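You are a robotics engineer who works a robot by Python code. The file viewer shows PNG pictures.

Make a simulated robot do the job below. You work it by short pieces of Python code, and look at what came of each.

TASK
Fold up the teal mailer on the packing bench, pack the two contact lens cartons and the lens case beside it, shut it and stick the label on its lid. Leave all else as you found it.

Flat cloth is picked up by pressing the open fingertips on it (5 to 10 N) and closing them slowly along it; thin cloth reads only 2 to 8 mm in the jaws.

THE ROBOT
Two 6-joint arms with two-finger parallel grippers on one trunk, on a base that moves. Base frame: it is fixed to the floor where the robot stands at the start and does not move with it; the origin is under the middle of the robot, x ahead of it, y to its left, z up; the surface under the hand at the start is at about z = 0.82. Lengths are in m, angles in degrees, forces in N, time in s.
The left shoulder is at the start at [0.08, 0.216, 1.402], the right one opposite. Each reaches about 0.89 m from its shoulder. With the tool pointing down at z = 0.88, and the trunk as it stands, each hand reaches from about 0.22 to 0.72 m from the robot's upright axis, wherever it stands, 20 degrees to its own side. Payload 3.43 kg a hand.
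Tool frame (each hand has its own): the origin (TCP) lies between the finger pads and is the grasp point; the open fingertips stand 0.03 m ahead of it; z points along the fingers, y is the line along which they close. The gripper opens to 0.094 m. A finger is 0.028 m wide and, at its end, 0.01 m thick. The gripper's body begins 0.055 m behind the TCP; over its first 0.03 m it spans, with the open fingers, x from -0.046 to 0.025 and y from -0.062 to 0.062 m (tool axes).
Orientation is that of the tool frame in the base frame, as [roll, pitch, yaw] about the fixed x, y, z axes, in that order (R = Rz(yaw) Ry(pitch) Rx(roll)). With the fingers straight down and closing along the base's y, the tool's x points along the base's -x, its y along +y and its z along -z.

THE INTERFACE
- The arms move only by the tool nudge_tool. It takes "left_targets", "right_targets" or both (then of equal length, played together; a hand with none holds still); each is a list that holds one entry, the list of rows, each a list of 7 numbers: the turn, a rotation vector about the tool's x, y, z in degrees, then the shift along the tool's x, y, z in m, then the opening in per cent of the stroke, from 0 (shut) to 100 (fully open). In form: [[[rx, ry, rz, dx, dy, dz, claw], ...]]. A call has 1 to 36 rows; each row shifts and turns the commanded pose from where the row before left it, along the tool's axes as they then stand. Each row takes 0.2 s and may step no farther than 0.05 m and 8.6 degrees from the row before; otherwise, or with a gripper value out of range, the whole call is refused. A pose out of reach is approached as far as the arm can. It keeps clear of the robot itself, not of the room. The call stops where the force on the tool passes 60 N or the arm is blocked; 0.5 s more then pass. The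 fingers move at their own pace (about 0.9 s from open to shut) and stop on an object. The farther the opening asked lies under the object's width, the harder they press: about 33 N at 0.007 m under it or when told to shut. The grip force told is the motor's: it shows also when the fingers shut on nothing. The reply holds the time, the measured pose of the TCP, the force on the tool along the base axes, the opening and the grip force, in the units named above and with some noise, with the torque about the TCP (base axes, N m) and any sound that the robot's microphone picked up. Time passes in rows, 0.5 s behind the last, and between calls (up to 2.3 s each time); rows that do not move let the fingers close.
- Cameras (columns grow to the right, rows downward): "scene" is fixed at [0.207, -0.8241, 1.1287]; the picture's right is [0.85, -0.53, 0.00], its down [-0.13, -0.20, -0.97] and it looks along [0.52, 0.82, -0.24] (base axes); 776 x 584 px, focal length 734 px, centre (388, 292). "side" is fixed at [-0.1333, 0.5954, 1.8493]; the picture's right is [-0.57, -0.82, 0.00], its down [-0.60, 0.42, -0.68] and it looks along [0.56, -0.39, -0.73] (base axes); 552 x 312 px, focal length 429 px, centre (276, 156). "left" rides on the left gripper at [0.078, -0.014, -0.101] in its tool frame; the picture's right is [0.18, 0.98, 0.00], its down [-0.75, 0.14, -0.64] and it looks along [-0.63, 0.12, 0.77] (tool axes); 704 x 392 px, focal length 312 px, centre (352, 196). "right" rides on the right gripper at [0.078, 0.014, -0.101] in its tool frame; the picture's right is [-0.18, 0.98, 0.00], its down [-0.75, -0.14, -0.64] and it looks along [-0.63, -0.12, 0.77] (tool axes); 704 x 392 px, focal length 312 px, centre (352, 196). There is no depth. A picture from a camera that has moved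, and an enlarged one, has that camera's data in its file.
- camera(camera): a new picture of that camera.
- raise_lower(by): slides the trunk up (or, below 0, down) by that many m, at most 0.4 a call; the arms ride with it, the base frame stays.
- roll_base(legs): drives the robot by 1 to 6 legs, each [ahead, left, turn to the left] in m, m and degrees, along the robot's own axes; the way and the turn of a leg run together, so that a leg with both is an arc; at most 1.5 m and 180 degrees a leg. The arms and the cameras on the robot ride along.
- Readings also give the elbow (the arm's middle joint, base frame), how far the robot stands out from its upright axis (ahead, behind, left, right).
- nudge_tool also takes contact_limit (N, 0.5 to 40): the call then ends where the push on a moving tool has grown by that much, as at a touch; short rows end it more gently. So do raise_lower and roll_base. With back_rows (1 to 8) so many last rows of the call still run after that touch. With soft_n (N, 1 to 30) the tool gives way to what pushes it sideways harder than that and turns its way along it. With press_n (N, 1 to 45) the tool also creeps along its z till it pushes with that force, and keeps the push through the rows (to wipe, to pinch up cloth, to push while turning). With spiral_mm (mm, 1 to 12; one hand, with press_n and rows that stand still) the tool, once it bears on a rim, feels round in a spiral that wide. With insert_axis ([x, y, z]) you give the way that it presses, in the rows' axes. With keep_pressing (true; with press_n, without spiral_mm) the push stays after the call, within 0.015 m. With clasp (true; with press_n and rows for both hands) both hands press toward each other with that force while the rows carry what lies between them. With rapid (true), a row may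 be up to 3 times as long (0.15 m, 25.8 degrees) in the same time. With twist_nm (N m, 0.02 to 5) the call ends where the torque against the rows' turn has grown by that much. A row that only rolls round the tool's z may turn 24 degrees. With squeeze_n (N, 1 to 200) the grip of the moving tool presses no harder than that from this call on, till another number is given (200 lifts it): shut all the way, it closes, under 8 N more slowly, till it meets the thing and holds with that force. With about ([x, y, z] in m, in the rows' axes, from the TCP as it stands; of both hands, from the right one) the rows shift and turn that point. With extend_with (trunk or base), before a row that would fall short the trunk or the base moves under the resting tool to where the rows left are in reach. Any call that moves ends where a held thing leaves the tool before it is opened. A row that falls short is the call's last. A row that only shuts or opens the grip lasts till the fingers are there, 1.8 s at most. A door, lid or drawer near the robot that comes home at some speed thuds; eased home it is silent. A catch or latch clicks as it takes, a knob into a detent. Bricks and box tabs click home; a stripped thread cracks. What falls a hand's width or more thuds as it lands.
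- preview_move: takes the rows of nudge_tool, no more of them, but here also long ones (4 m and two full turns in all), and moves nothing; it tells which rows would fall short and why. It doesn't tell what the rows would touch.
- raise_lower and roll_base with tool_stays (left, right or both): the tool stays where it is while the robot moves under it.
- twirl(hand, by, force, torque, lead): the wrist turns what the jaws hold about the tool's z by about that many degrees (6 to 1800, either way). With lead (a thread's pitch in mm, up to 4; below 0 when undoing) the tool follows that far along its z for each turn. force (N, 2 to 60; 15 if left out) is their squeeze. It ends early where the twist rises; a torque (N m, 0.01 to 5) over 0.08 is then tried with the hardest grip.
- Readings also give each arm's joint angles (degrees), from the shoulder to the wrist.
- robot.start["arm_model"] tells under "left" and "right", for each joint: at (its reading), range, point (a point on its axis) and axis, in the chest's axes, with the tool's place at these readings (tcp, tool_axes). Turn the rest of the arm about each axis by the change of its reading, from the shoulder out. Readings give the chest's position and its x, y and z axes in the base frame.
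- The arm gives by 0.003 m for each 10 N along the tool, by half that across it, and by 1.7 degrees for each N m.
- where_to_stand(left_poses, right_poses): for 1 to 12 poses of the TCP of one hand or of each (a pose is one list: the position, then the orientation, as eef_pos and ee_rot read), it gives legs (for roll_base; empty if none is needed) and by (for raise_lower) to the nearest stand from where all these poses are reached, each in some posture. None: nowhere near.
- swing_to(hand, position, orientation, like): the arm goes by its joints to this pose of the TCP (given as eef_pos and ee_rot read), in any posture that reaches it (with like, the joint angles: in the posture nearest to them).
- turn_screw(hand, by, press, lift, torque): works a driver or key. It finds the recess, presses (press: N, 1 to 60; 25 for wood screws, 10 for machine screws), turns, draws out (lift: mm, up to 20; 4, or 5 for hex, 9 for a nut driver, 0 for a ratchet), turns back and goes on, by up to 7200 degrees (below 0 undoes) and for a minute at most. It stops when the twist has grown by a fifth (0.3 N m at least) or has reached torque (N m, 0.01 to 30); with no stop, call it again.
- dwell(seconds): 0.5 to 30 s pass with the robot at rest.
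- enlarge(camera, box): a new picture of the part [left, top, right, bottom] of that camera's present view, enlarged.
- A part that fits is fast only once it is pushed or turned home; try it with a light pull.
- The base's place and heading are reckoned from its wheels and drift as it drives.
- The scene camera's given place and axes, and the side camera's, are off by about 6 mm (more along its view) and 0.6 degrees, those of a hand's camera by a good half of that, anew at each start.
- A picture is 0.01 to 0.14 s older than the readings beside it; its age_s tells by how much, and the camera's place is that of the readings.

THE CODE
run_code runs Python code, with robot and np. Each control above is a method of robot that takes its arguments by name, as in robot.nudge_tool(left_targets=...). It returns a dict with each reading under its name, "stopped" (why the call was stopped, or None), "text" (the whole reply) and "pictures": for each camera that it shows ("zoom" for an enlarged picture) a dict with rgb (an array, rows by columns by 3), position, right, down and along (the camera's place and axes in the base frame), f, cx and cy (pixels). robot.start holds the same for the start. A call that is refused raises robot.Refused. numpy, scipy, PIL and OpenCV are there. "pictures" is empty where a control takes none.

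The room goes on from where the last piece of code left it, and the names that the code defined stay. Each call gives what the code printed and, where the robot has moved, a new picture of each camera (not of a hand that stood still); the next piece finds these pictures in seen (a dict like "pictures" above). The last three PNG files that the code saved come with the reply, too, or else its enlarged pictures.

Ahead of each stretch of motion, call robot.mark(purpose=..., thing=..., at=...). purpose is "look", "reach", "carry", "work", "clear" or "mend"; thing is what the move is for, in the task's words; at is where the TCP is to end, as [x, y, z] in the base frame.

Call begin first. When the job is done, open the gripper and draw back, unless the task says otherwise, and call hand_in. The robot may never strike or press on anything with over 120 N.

Request:
begin()

```text
The code runs in /workdir/runs/start0.
time: 0.0
left_eef_pos: [0.33, 0.4204, 0.9311]
left_ee_rot: [179.9, 0.0, 180.0]
left_wrist_force: [0.0, -0.2, 0.2]
left_ft_torque: [-0.02, -0.01, 0.01]
left_width: 0.0941
left_finger_force: 0.0
left_joint angles: [39.3, -2.7, 0.0, 117.4, 0.0, -114.6, -39.4]
left_elbow: [0.0977, 0.2299, 1.0373]
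right_eef_pos: [0.5314, 0.0309, 0.9511]
right_ee_rot: [-180.0, -0.1, -180.0]
right_wrist_force: [0.2, -0.1, -0.6]
right_ft_torque: [0.02, 0.0, 0.06]
right_width: 0.0941
right_finger_force: 0.1
right_joint angles: [-28.5, 27.3, 0.0, 80.4, 0.0, -107.6, 28.5]
right_elbow: [0.2534, -0.1231, 1.0942]
trunk travel left (down, up): [-0.733, 0.107]
robot x, y, heading: [0.0049, 0.0016, -0.3]
stands out: [0.582, 0.332, 0.483, 0.31]
chest position: [0.0008, 0.0015, 1.4011]
chest axes: [[1.0, 0.0, -0.0002], [0.0, 1.0, -0.0001], [0.0002, 0.0001, 1.0]]
at 0 s; pictures: scene, right, left, side
```

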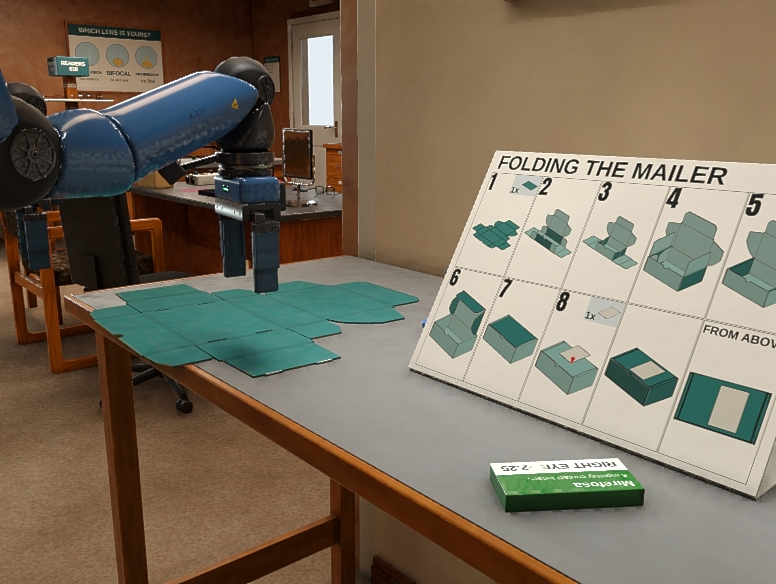

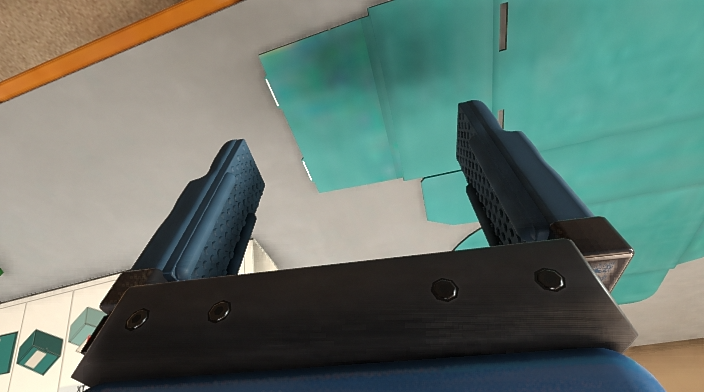

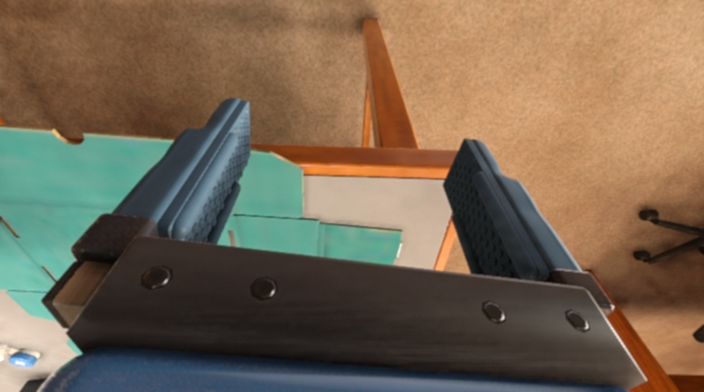

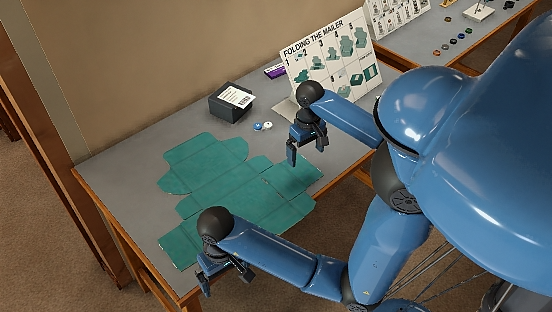

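```python
from PIL import Image
import os
print(robot.start.keys())
print(os.getcwd())
def save(p,name):
    Image.fromarray(np.asarray(p['rgb']).astype(np.uint8)).save(name)
r=robot.enlarge(camera='scene',box=[400,140,600,290]); save(r['pictures']['zoom'],'a.png')
r=robot.enlarge(camera='scene',box=[576,150,776,330]); save(r['pictures']['zoom'],'b.png')
r=robot.enlarge(camera='scene',box=[400,260,776,500]); save(r['pictures']['zoom'],'c.png')
print({k:(v if k!='rgb' else v.shape) for k,v in r['pictures']['zoom'].items()})
print(robot.start['arm_model'])
```

```text
dict_keys(['stopped', 'text', 'time', 'left_eef_pos', 'left_ee_rot', 'left_wrist_force', 'left_ft_torque', 'left_width', 'left_finger_force', 'left_joint angles', 'left_elbow', 'right_eef_pos', 'right_ee_rot', 'right_wrist_force', 'right_ft_torque', 'right_width', 'right_finger_force', 'right_joint angles', 'right_elbow', 'trunk travel left (down, up)', 'robot x, y, heading', 'stands out', 'chest position', 'chest axes', 'pictures', 'arm_model'])
/workdir/runs/start0
{'position': array([ 0.207 , -0.8241,  1.1287]), 'right': array([ 0.8469, -0.5318,  0.    ]), 'down': array([-0.1269, -0.2021, -0.9711]), 'along': array([ 0.5165,  0.8224, -0.2386]), 'f': 1514.1, 'cx': -24.8, 'cy': 110.4, 'age_s': 0.106, 'rgb': (584, 776, 3)}
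{'left': {'at': [39.32, -2.73, 0.0, 117.35, -0.05, -114.57, -39.35], 'range': [[-107.0, 107.0], [-66.0, 124.0], [0.0, 0.0], [2.0, 147.0], [-164.0, 164.0], [-115.0, 115.0], [-172.0, 172.0]], 'point': [[0.0797, 0.2155, 0.1021], [0.0797, 0.2155, 0.0002], [0.0757, 0.2122, -0.1084], [0.095, 0.228, -0.3635], [0.1784, 0.2963, -0.3548], [0.3303, 0.4207, -0.2648], [0.3303, 0.4208, -0.3348]], 'axis': [[-0.0002, -0.0001, 1.0], [0.6336, -0.7736, 0.0001], [0.0, 0.0, 0.0], [0.6336, -0.7736, 0.0001], [-0.7032, -0.576, -0.4169], [0.6339, -0.7734, -0.0007], [-0.0004, -0.0012, 1.0]], 'slides': [False, False, False, False, False, False, False], 'tcp': [0.3304, 0.421, -0.4698], 'tool_axes': [[-1.0, 0.0002, -0.0004], [0.0002, 1.0, 0.0012], [0.0004, 0.0012, -1.0]]}, 'right': {'at': [-28.55, 27.26, 0.0, 80.36, 0.0, -107.62, 28.55], 'range': [[-107.0, 107.0], [-66.0, 124.0], [0.0, 0.0], [2.0, 147.0], [-164.0, 164.0], [-115.0, 115.0], [-172.0, 172.0]], 'point': [[0.0797, -0.2158, 0.1021], [0.0797, -0.2158, 0.0002], [0.1235, -0.1919, -0.0964], [0.2545, -0.1207, -0.305], [0.3494, -0.069, -0.3095], [0.5302, 0.0293, -0.244], [0.5302, 0.0293, -0.314]], 'axis': [[0.0002, 0.0001, -1.0], [0.4779, -0.8784, 0.0], [0.0, 0.0, 0.0], [0.4779, -0.8784, 0.0], [0.8371, 0.4554, 0.303], [0.4779, -0.8784, 0.0001], [0.0003, 0.0001, -1.0]], 'slides': [False, False, False, False, False, False, False], 'tcp': [0.5303, 0.0293, -0.449], 'tool_axes': [[-1.0, 0.0, -0.0003], [0.0, 1.0, 0.0001], [0.0003, 0.0001, -1.0]]}}
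at 0 s; pictures: a.png, b.png, c.png
```

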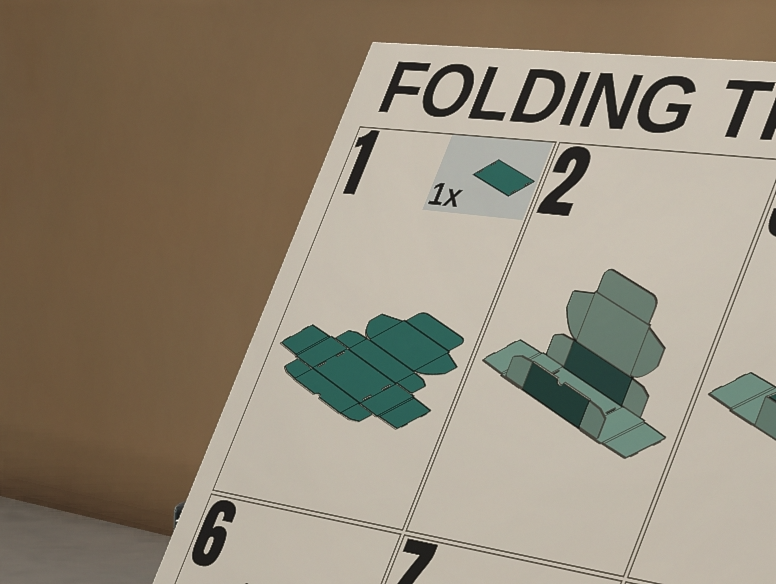

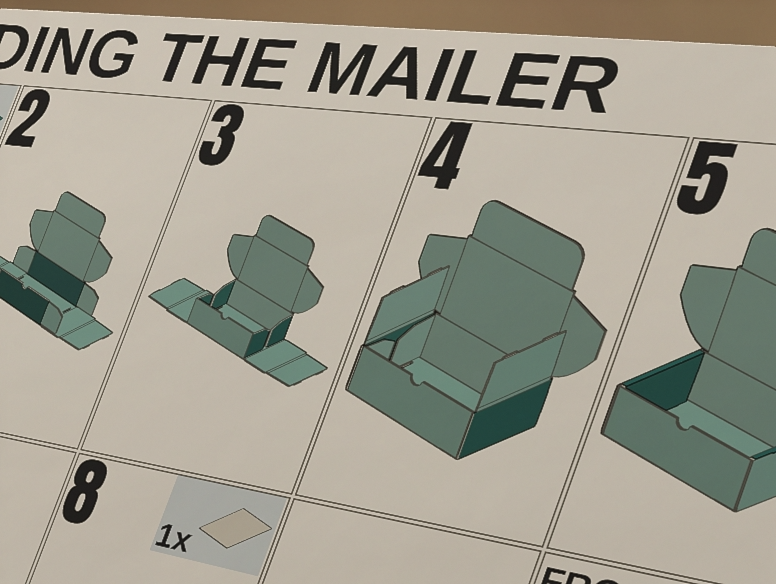

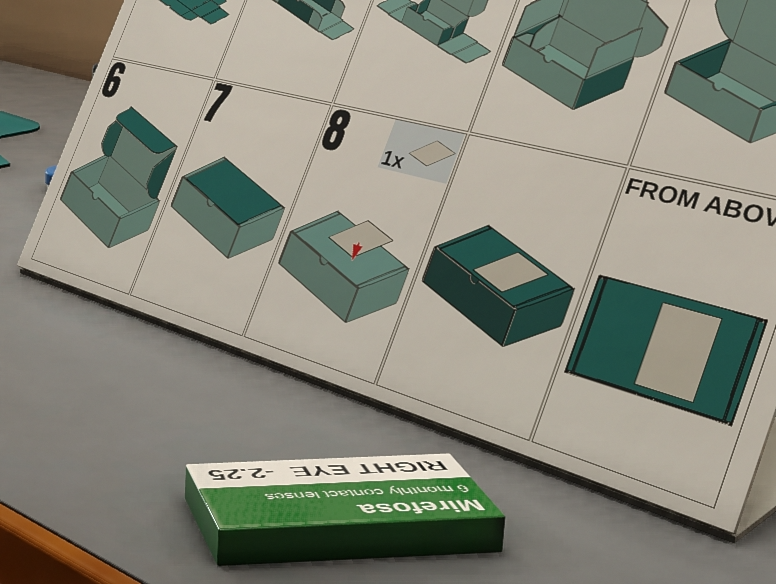

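```python
r=robot.enlarge(camera='side',box=[140,110,340,290]); save(r['pictures']['zoom'],'a.png'); zs=r['pictures']['zoom']
r=robot.enlarge(camera='side',box=[190,50,330,150]); save(r['pictures']['zoom'],'b.png')
r=robot.enlarge(camera='scene',box=[60,220,440,420]); save(r['pictures']['zoom'],'c.png')
```

```text
at 0 s; pictures: a.png, b.png, c.png
```

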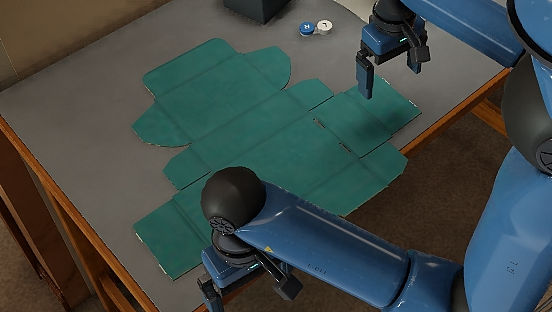

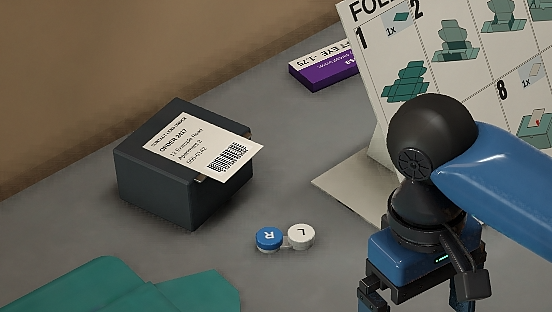

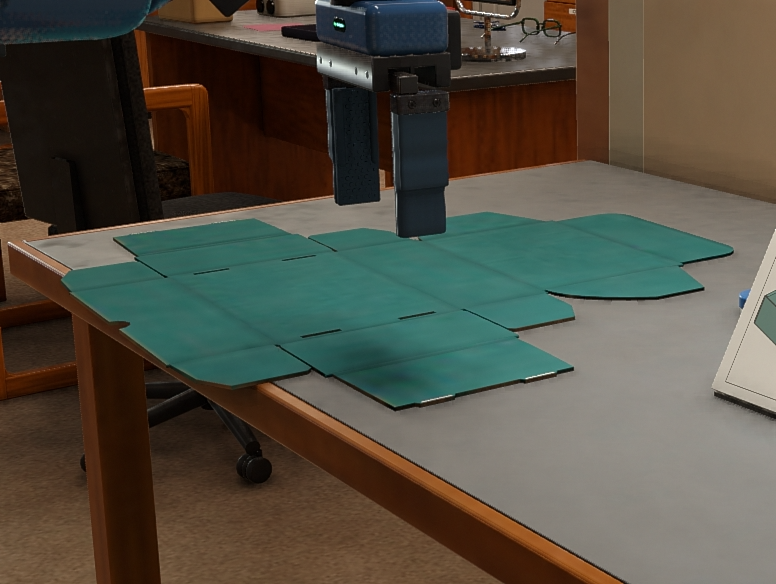

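```python
import cv2
from scipy.spatial.transform import Rotation as Rot
def proj(p,P):
    P=np.atleast_2d(np.asarray(P,float)); d=P-np.asarray(p['position'])
    z=d@np.asarray(p['along'])
    return np.stack([p['cx']+p['f']*(d@np.asarray(p['right']))/z, p['cy']+p['f']*(d@np.asarray(p['down']))/z],1)
def ray(p,u,v):
    d=np.asarray(p['along'])+np.asarray(p['right'])*(u-p['cx'])/p['f']+np.asarray(p['down'])*(v-p['cy'])/p['f']
    return np.asarray(p['position'],float), d/np.linalg.norm(d)
def onz(p,u,v,z):
    o,d=ray(p,u,v); return o+d*(z-o[2])/d[2]
def tri(obs):
    A=np.zeros((3,3));b=np.zeros(3)
    for p,u,v in obs:
        o,d=ray(p,u,v); M=np.eye(3)-np.outer(d,d); A+=M; b+=M@o
    X=np.linalg.solve(A,b)
    return X,[np.round(proj(p,X)[0]-[u,v],1) for p,u,v in obs]
def ortho(p,z,x0,x1,y0,y1,res=0.001,grid=0.05):
    # image: up = +x, left = +y
    xs=np.arange(x1,x0,-res); ys=np.arange(y1,y0,-res)
    X,Y=np.meshgrid(xs,ys,indexing='ij')
    P=np.stack([X.ravel(),Y.ravel(),np.full(X.size,z)],1)
    uv=proj(p,P).astype(np.float32)
    dd=(P-np.asarray(p['position']))@np.asarray(p['along'])
    uv[dd<0]=-100
    im=cv2.remap(np.asarray(p['rgb']).astype(np.uint8),uv[:,0].reshape(X.shape)-0.5,uv[:,1].reshape(X.shape)-0.5,cv2.INTER_CUBIC)
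    im=im.copy()
    if grid:
        for gx in np.arange(np.ceil(x0/grid)*grid,x1,grid):
            r=int(round((x1-gx)/res)); cv2.line(im,(0,r),(8,r),(255,255,0),1); cv2.putText(im,'%.2f'%gx,(10,r+4),0,0.35,(255,255,0),1)
            for gy in np.arange(np.ceil(y0/grid)*grid,y1,grid):
                c=int(round((y1-gy)/res)); cv2.circle(im,(c,r),1,(255,0,0),-1)
        for gy in np.arange(np.ceil(y0/grid)*grid,y1,grid):
            c=int(round((y1-gy)/res)); cv2.line(im,(c,0),(c,8),(255,255,0),1); cv2.putText(im,'%.2f'%gy,(c-14,20),0,0.35,(255,255,0),1)
    return im
S=robot.start['pictures']
zsc=robot.enlarge(camera='scene',box=[60,220,440,420])['pictures']['zoom']
Image.fromarray(ortho(zsc,0.822,0.3,0.95,-0.2,0.6)).save('a.png')
Image.fromarray(ortho(zs,0.822,0.3,0.95,-0.2,0.6)).save('b.png')
Image.fromarray(ortho(S['right'],0.822,0.3,0.95,-0.2,0.6)).save('c.png')
```

```text
at 0 s; pictures: a.png, b.png, c.png
```

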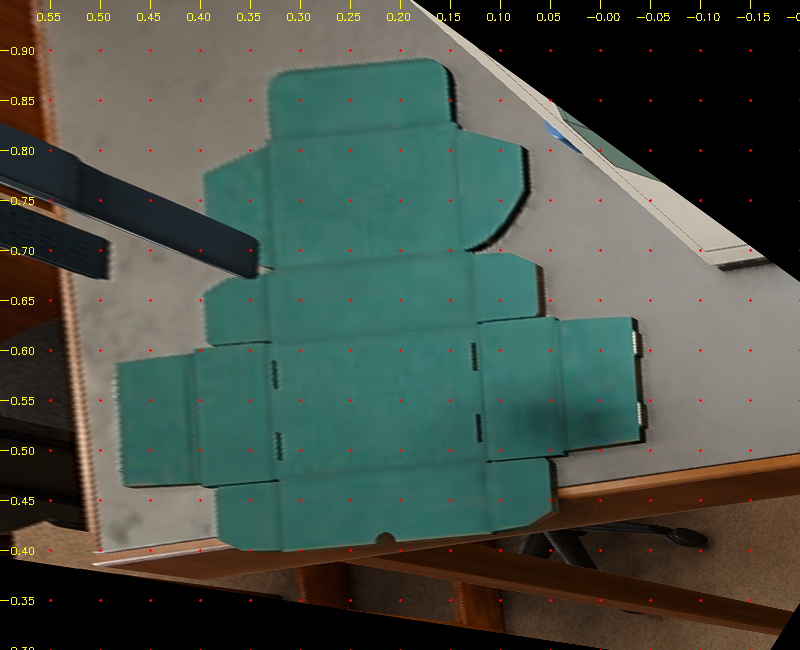

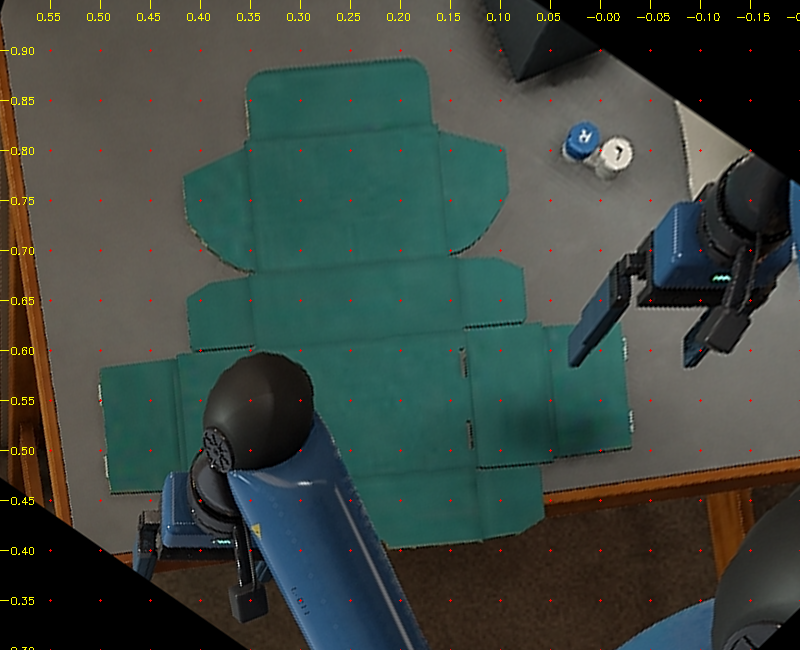

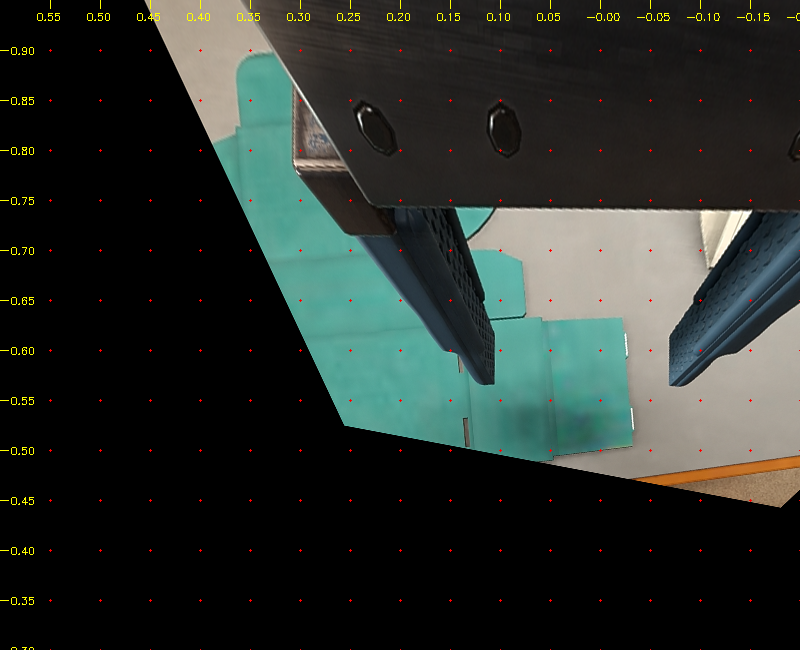

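```python
SIZES={'scene':(776,584),'side':(552,312),'left':(704,392),'right':(704,392)}
def hires(cam,box=None,k=3):
    # mosaic of enlarged tiles into one virtual picture with k x resolution
    W,H=SIZES[cam]
    if box is None: box=[0,0,W,H]
    base=robot.camera(camera=cam)['pictures'][cam]
    l,t,r_,b=box
    out=np.zeros((int((b-t)*k),int((r_-l)*k),3),np.uint8)
    tw,th=int(W/k),int(H/k)
    q=dict(base); q['f']=base['f']*k; q['cx']=(base['cx']-l)*k; q['cy']=(base['cy']-t)*k
    ys=list(range(t,b,th-4)); xs=list(range(l,r_,tw-4))
    for y in ys:
        for x in xs:
            x0=min(x,W-tw); y0=min(y,H-th)
            z=robot.enlarge(camera=cam,box=[x0,y0,x0+tw,y0+th])['pictures']['zoom']
            s=q['f']/z['f']
            M=np.array([[s,0,q['cx']-s*z['cx']+0.5*s-0.5],[0,s,q['cy']-s*z['cy']+0.5*s-0.5]])
            w=cv2.warpAffine(np.asarray(z['rgb']).astype(np.uint8),M,(out.shape[1],out.shape[0]),flags=cv2.INTER_LINEAR)
            m=np.ones(z['rgb'].shape[:2],np.uint8); m[:1]=0;m[-1:]=0;m[:,:1]=0;m[:,-1:]=0
            m=cv2.warpAffine(m,M,(out.shape[1],out.shape[0]),flags=cv2.INTER_NEAREST)>0
            out[m]=w[m]
    q['rgb']=out
    return q
Hside=hires('side',[130,40,400,300],5)
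Hscene=hires('scene',[60,250,440,400],5)
Hright=hires('right',[200,0,704,320],3)
save(Hside,'a.png'); save(Hscene,'b.png'); save(Hright,'c.png')
```

```text
at 0 s; pictures: a.png, b.png, c.png
```

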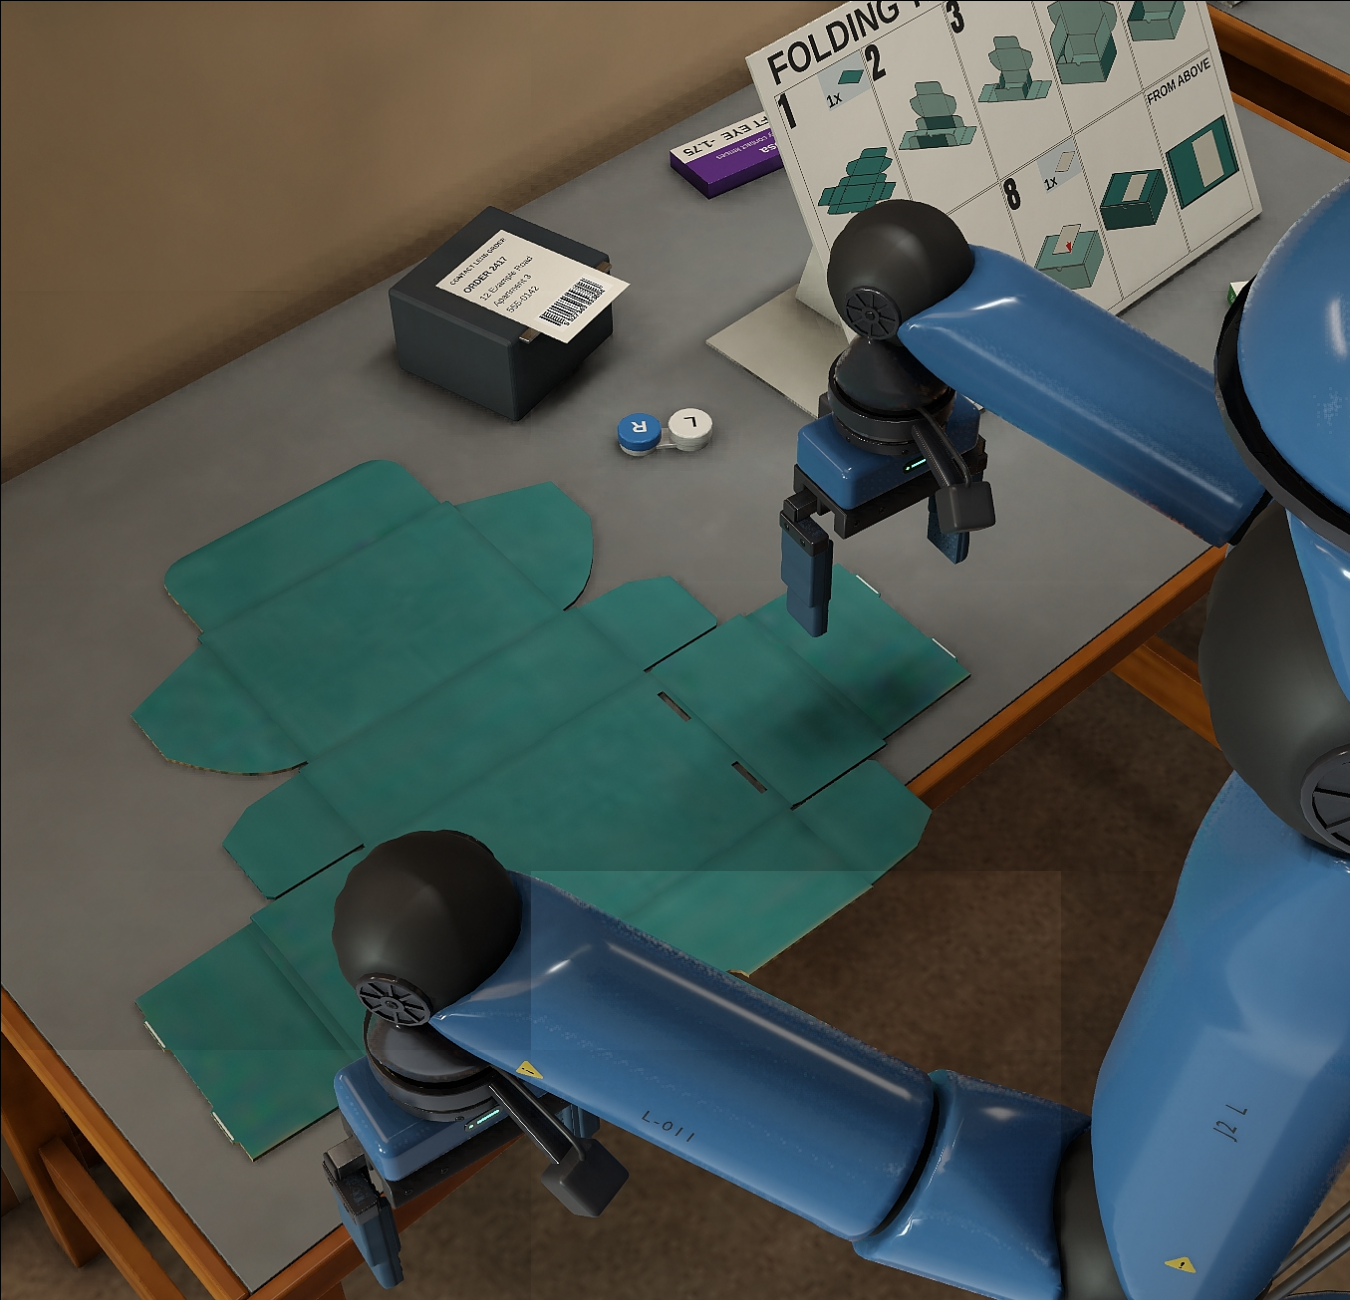

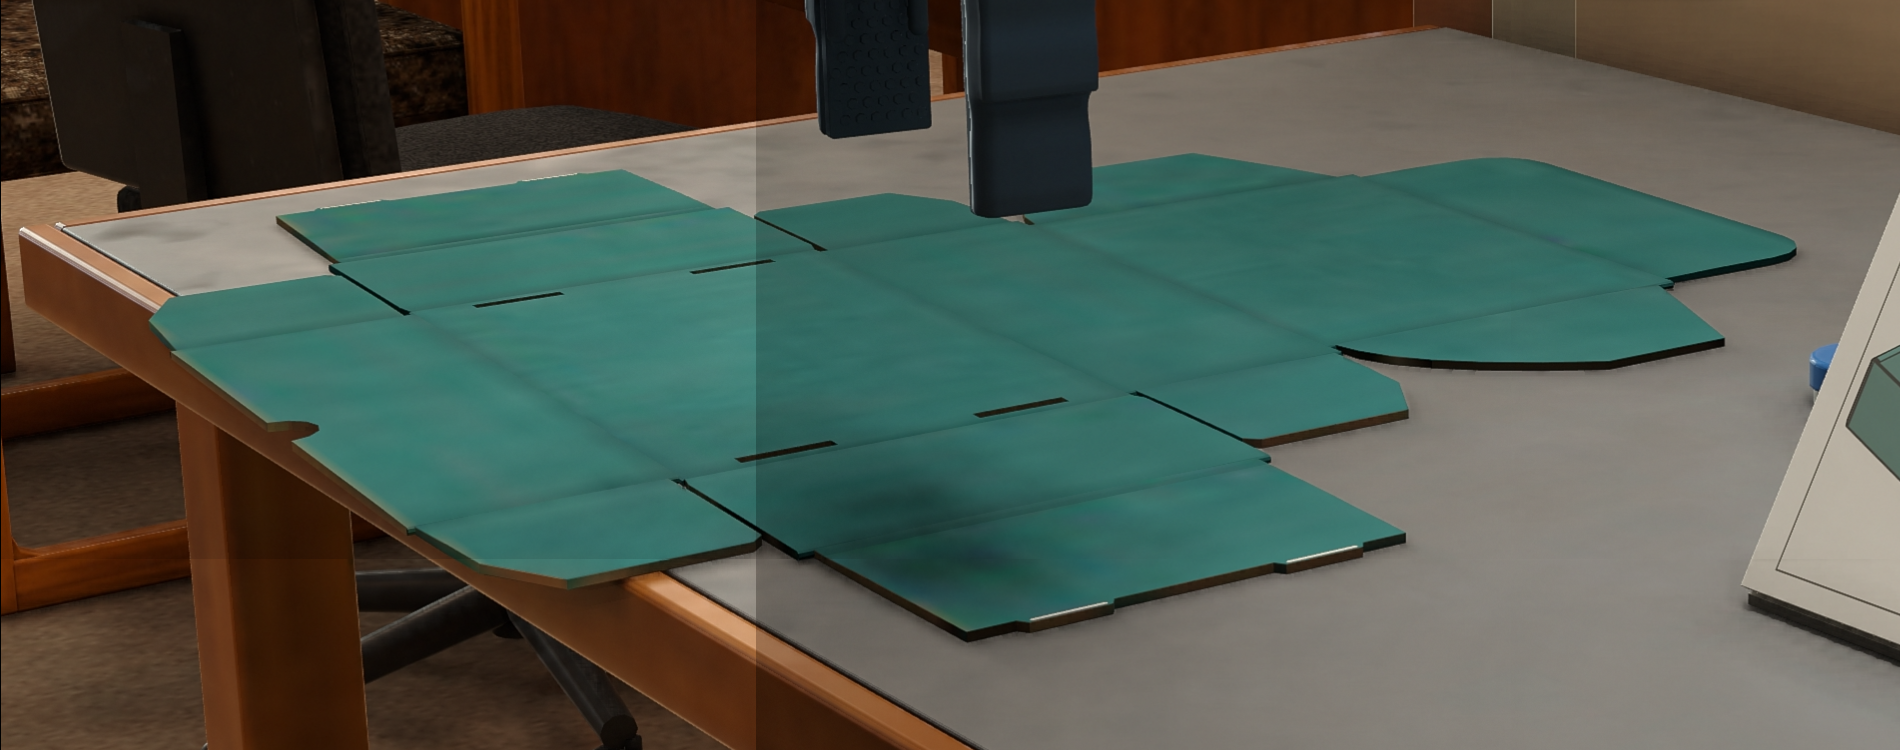

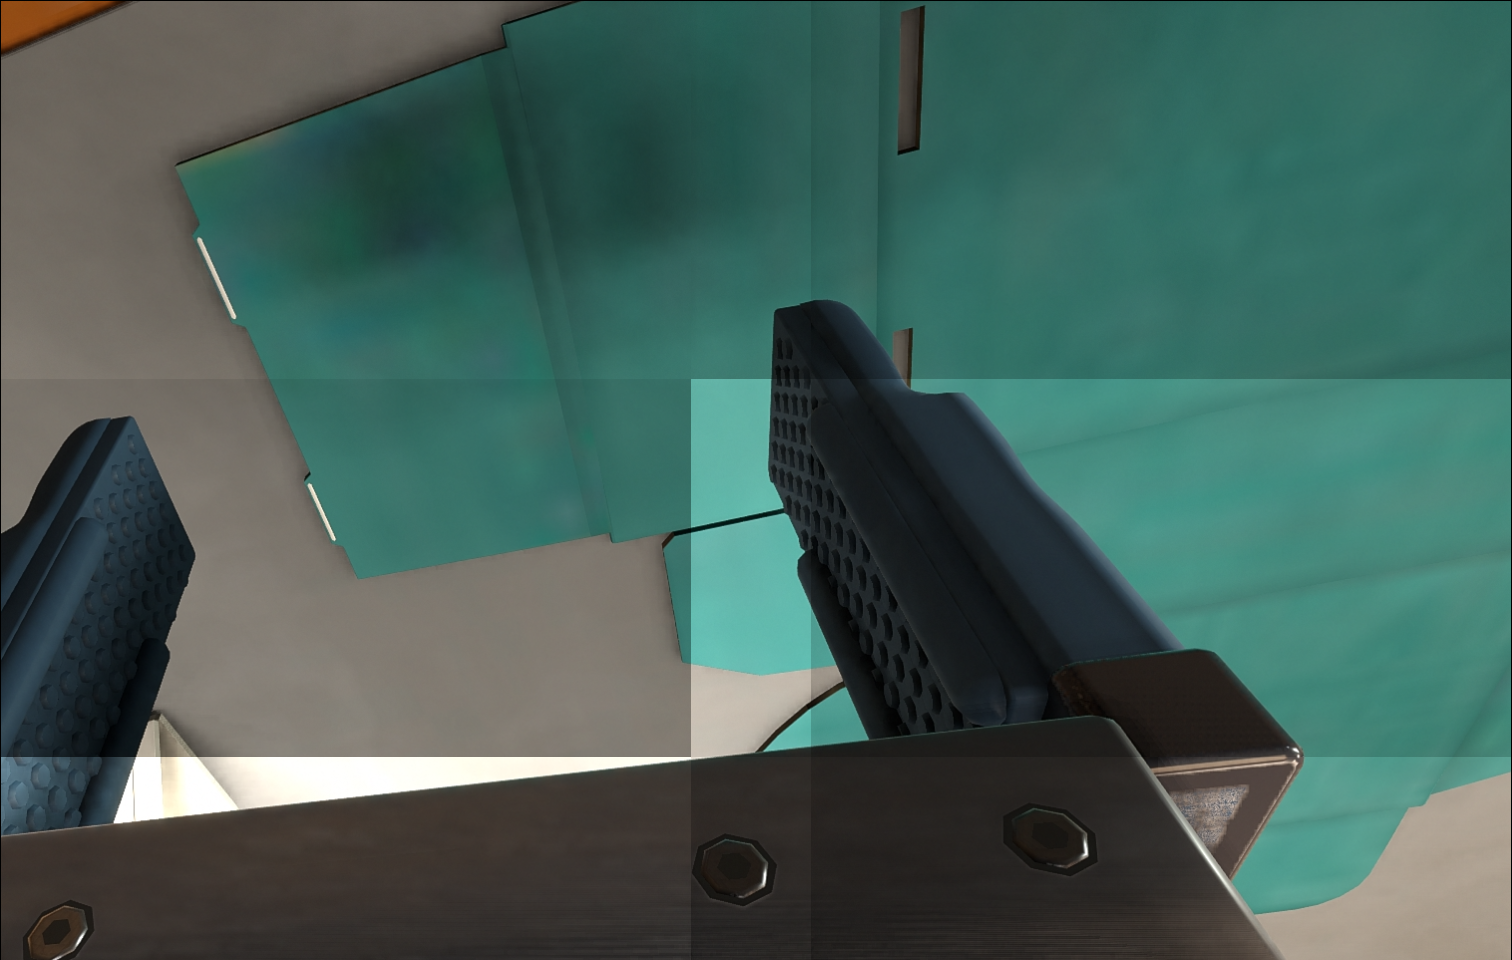

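```python
Hleft=hires('left',[0,100,500,392],3)
save(Hleft,'a.png')
Hcard=hires('scene',[400,140,776,520],4)
save(Hcard,'b.png')
Image.fromarray(ortho(Hside,0.823,0.35,0.95,-0.1,0.55,res=0.0005)).save('c.png')
```

```text
at 0 s; pictures: a.png, b.png, c.png
```

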